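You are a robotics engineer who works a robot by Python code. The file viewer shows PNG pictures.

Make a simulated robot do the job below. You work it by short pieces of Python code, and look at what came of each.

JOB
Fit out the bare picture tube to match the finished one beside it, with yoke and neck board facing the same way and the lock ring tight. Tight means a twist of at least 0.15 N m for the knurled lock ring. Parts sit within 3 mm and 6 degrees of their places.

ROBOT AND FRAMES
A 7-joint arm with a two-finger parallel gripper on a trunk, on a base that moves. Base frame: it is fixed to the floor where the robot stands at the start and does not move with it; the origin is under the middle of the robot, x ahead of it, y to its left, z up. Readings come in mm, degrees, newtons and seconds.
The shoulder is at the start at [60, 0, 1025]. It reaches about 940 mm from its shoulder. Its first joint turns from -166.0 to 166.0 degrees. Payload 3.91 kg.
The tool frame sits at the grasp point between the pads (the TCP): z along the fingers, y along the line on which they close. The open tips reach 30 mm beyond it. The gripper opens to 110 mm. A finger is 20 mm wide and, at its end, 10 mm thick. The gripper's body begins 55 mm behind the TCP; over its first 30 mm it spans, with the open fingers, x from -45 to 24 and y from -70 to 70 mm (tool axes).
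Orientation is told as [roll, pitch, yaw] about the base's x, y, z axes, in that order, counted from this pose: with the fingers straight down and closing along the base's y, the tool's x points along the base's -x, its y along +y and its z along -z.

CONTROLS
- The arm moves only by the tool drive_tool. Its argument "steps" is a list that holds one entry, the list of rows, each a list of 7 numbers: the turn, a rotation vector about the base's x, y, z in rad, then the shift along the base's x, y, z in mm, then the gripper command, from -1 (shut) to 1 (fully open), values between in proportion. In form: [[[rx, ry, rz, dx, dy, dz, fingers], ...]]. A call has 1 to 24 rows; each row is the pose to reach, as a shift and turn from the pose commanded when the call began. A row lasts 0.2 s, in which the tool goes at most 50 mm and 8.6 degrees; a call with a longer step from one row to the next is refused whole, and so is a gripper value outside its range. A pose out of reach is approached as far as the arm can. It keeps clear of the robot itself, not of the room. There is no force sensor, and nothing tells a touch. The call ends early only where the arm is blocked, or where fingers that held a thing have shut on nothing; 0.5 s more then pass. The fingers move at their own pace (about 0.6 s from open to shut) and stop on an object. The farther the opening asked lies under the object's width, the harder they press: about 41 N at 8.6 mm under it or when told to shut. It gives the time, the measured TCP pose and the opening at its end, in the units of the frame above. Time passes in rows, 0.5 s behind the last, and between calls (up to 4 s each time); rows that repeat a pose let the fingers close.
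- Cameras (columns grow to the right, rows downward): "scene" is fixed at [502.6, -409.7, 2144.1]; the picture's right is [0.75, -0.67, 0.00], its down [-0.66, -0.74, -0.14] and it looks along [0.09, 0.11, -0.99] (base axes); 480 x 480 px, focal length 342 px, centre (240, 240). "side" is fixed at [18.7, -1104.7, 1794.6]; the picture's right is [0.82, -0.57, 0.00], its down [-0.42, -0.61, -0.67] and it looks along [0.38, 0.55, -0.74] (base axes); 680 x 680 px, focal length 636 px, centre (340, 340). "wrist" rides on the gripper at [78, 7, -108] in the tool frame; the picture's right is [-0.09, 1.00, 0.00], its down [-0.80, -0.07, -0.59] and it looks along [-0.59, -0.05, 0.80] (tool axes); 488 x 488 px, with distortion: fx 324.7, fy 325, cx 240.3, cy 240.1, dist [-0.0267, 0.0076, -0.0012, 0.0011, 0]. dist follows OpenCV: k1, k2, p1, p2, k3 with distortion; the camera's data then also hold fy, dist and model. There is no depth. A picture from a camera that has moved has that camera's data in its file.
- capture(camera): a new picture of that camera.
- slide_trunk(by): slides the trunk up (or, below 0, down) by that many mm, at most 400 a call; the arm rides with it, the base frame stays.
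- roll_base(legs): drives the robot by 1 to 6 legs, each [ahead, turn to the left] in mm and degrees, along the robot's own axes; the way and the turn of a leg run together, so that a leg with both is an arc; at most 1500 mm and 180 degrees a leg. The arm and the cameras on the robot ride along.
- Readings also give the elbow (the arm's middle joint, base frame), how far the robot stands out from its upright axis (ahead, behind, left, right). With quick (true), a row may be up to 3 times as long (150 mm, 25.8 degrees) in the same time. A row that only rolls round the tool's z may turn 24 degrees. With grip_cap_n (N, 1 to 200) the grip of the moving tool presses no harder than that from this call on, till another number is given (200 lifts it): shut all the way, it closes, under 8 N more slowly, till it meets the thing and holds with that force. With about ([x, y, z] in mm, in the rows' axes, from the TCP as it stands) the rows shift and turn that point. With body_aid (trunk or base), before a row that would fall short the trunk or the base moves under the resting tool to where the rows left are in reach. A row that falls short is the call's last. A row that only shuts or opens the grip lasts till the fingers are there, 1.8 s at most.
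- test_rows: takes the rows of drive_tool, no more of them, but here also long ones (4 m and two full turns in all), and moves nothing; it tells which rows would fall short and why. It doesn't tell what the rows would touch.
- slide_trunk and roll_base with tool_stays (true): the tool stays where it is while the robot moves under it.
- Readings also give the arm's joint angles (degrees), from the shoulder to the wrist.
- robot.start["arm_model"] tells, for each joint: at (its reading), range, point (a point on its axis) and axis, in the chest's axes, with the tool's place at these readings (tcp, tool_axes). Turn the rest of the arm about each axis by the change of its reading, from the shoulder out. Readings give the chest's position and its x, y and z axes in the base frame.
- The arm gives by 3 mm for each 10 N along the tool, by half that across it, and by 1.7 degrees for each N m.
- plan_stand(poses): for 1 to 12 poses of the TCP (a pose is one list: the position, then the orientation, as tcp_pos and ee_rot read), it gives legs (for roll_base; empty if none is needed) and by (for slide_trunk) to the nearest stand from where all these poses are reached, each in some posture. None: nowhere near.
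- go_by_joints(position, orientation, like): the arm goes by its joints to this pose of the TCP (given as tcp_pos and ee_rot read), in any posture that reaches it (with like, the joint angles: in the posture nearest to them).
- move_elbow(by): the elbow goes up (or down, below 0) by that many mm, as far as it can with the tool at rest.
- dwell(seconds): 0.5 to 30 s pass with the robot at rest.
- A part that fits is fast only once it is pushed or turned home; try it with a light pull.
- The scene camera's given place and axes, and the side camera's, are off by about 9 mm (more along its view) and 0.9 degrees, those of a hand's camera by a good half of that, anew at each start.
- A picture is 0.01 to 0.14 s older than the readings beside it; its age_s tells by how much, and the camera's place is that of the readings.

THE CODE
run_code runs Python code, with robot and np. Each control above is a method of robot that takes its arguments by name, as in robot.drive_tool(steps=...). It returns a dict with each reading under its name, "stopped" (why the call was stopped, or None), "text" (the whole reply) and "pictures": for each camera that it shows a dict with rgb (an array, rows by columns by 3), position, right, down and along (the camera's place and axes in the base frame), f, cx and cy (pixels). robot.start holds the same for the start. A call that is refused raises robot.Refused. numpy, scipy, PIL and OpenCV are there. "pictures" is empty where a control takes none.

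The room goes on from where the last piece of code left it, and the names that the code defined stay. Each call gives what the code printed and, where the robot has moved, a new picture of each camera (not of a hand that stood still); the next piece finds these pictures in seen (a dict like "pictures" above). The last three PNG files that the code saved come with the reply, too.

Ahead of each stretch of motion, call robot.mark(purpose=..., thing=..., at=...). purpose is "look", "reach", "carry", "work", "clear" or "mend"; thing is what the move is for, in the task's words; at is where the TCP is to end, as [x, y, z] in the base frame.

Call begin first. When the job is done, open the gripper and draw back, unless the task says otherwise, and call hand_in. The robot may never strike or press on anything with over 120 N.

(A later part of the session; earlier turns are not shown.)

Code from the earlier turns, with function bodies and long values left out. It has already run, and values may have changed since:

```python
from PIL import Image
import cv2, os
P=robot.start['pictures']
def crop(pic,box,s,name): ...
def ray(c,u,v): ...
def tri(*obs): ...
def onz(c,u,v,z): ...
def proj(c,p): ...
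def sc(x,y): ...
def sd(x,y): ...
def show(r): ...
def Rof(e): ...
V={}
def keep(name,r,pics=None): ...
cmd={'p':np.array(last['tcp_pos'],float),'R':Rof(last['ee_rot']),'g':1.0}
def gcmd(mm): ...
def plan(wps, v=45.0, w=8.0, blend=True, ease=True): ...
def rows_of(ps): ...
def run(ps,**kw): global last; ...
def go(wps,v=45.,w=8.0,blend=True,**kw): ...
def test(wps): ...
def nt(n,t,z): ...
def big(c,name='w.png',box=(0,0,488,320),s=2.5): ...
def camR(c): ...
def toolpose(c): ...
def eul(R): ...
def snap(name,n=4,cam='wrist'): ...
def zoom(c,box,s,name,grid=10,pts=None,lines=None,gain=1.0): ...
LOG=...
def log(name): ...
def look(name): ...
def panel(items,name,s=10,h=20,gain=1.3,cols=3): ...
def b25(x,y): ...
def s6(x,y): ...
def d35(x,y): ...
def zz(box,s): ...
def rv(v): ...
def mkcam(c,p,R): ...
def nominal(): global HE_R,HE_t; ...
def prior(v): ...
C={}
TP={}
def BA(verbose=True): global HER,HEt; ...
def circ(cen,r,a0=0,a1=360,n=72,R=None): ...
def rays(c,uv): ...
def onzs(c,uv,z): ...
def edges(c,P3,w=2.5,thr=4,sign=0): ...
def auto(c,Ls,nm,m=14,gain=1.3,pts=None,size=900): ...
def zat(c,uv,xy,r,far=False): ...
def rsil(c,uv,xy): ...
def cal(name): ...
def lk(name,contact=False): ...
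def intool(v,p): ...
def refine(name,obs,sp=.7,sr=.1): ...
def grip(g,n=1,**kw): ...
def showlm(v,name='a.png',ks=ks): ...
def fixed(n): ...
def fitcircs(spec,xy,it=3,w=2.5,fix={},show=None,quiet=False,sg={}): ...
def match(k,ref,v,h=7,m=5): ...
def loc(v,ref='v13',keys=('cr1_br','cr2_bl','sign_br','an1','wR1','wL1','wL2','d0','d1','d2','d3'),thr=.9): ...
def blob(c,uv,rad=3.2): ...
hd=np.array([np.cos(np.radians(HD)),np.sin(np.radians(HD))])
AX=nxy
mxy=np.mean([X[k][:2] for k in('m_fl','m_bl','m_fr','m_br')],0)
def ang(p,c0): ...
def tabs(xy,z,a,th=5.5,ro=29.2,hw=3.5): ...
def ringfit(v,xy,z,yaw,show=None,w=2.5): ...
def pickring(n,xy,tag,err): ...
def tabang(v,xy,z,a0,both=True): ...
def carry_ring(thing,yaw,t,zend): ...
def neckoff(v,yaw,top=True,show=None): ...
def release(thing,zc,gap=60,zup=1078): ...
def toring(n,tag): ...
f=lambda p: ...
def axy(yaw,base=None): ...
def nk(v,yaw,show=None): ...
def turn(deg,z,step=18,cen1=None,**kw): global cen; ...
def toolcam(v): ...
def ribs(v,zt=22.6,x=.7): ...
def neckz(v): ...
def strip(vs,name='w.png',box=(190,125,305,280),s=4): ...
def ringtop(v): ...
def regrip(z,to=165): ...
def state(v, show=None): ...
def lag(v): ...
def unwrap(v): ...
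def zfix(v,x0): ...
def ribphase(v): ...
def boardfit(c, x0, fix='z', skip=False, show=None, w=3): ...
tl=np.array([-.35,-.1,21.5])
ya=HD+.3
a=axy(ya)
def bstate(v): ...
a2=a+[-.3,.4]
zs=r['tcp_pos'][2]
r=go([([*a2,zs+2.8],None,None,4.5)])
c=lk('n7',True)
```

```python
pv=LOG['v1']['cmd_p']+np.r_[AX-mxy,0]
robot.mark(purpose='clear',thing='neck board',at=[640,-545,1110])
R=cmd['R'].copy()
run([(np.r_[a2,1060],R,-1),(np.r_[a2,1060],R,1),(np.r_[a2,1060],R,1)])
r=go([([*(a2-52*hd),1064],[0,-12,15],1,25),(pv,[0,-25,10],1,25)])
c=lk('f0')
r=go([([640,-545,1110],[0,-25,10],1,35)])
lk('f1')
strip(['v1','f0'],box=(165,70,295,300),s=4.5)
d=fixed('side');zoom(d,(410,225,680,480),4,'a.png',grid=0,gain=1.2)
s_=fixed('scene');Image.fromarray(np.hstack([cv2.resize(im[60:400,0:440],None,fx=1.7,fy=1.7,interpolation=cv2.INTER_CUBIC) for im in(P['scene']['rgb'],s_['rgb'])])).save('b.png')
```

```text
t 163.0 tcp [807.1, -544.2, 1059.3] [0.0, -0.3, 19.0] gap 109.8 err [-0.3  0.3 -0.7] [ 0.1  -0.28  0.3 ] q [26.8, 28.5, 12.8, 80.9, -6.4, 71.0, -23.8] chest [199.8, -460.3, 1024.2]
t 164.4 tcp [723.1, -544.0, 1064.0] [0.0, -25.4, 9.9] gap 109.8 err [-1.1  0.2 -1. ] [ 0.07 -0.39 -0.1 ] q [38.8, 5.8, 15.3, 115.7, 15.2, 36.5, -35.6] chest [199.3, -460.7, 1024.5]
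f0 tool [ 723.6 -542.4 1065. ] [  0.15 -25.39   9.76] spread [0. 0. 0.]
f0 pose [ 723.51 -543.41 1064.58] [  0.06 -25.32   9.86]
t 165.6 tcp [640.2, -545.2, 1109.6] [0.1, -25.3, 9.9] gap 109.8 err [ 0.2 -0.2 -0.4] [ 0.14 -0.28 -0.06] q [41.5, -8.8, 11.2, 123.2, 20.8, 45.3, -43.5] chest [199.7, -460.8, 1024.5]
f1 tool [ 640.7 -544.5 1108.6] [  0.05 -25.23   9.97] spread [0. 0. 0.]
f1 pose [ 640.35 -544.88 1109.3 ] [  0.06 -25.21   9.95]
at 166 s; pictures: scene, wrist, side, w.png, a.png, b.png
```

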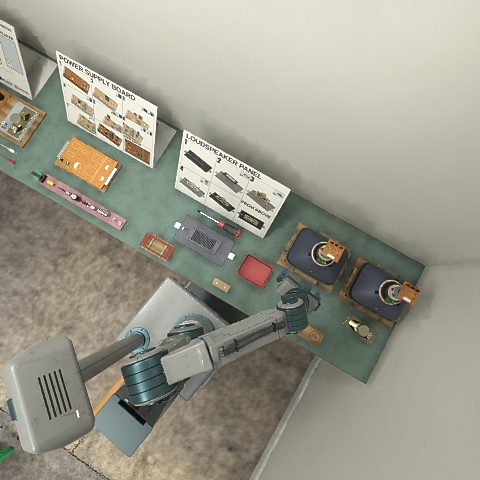

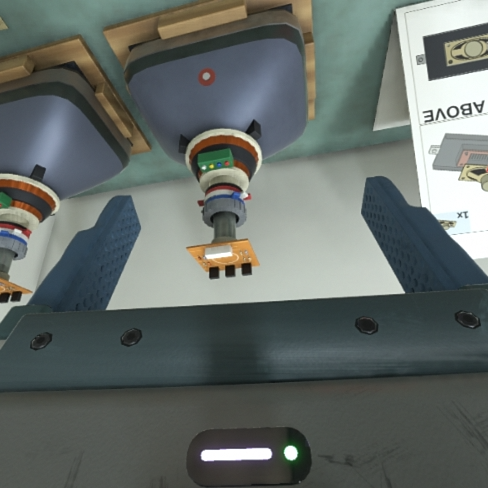

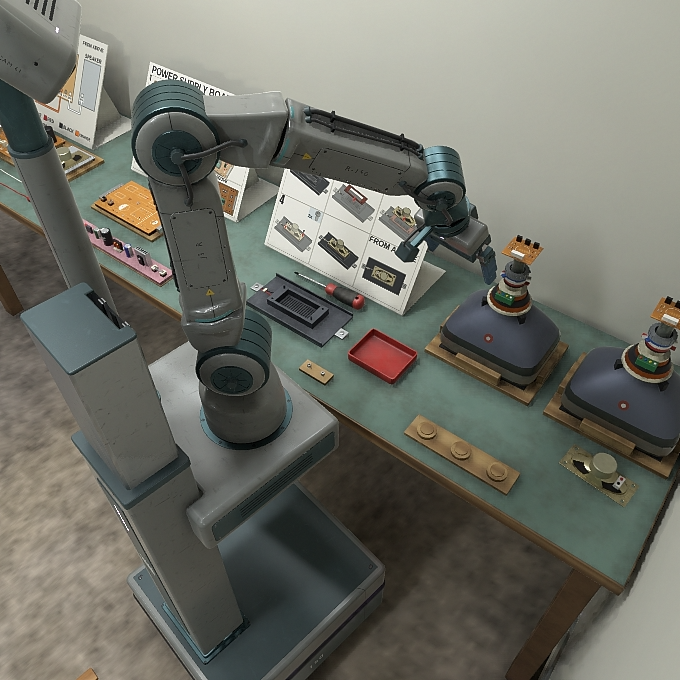

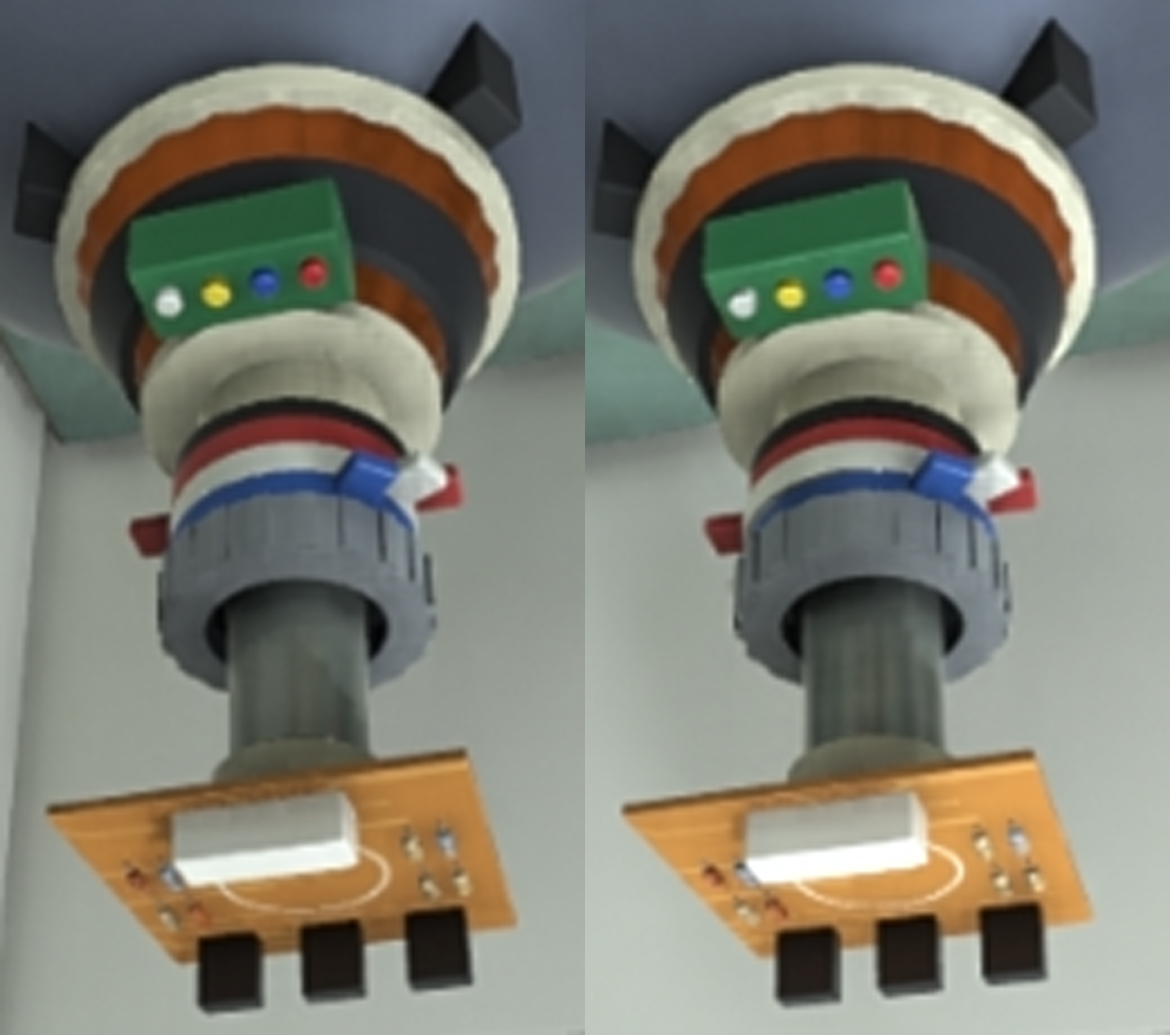

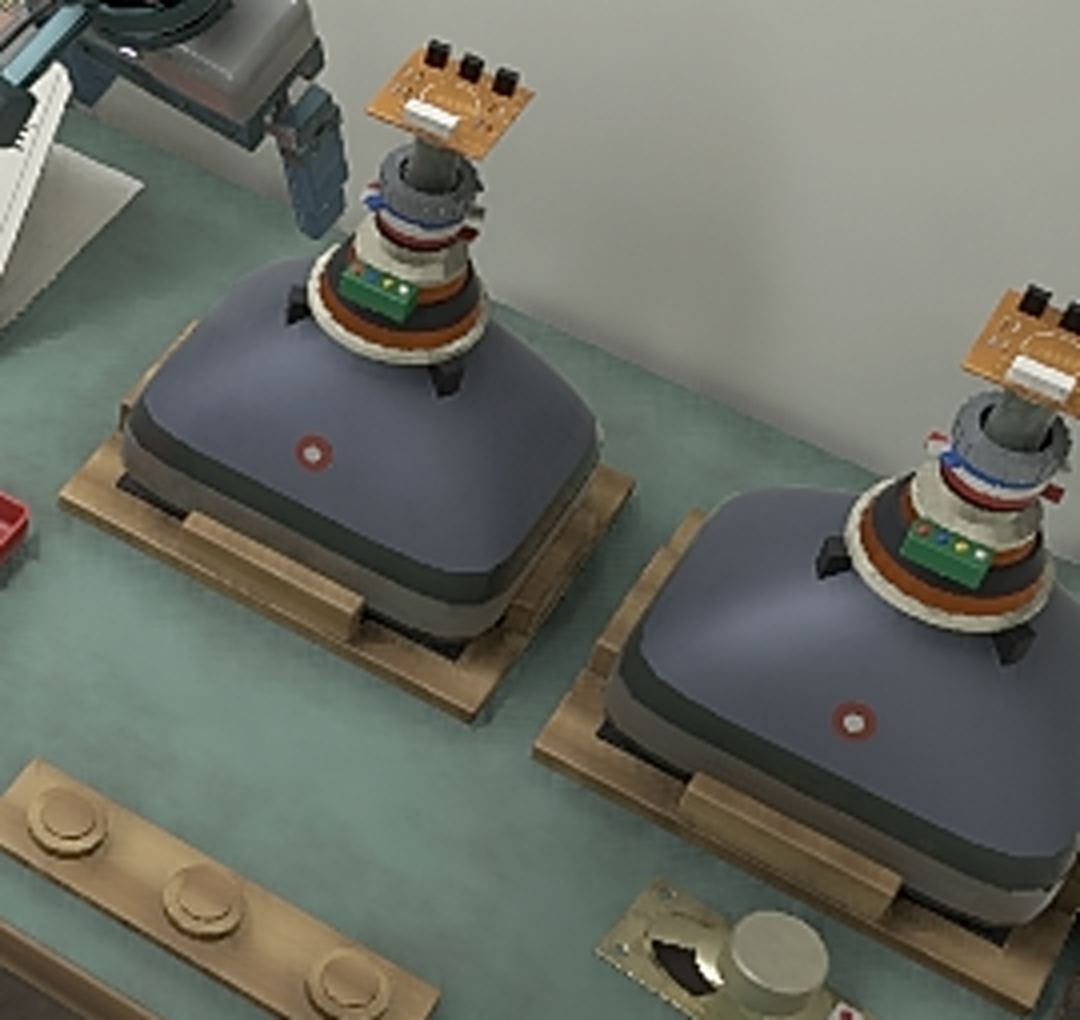

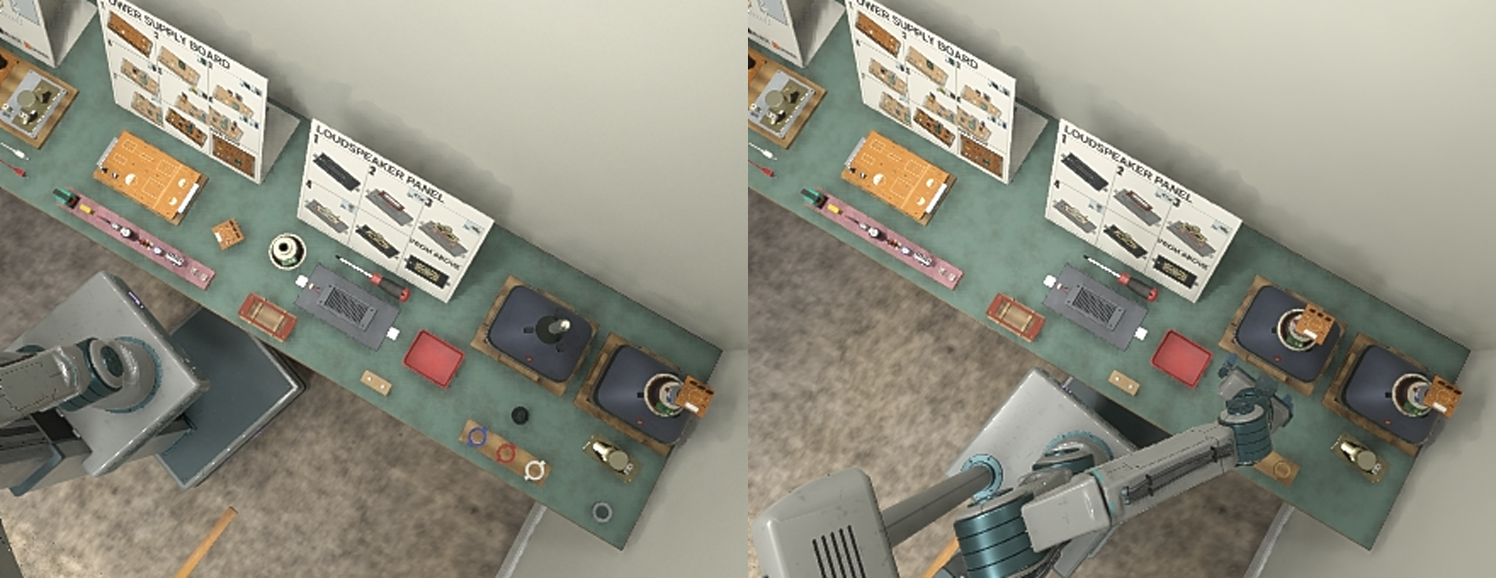

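Request:
hand_in()

```text
Handed in.
```

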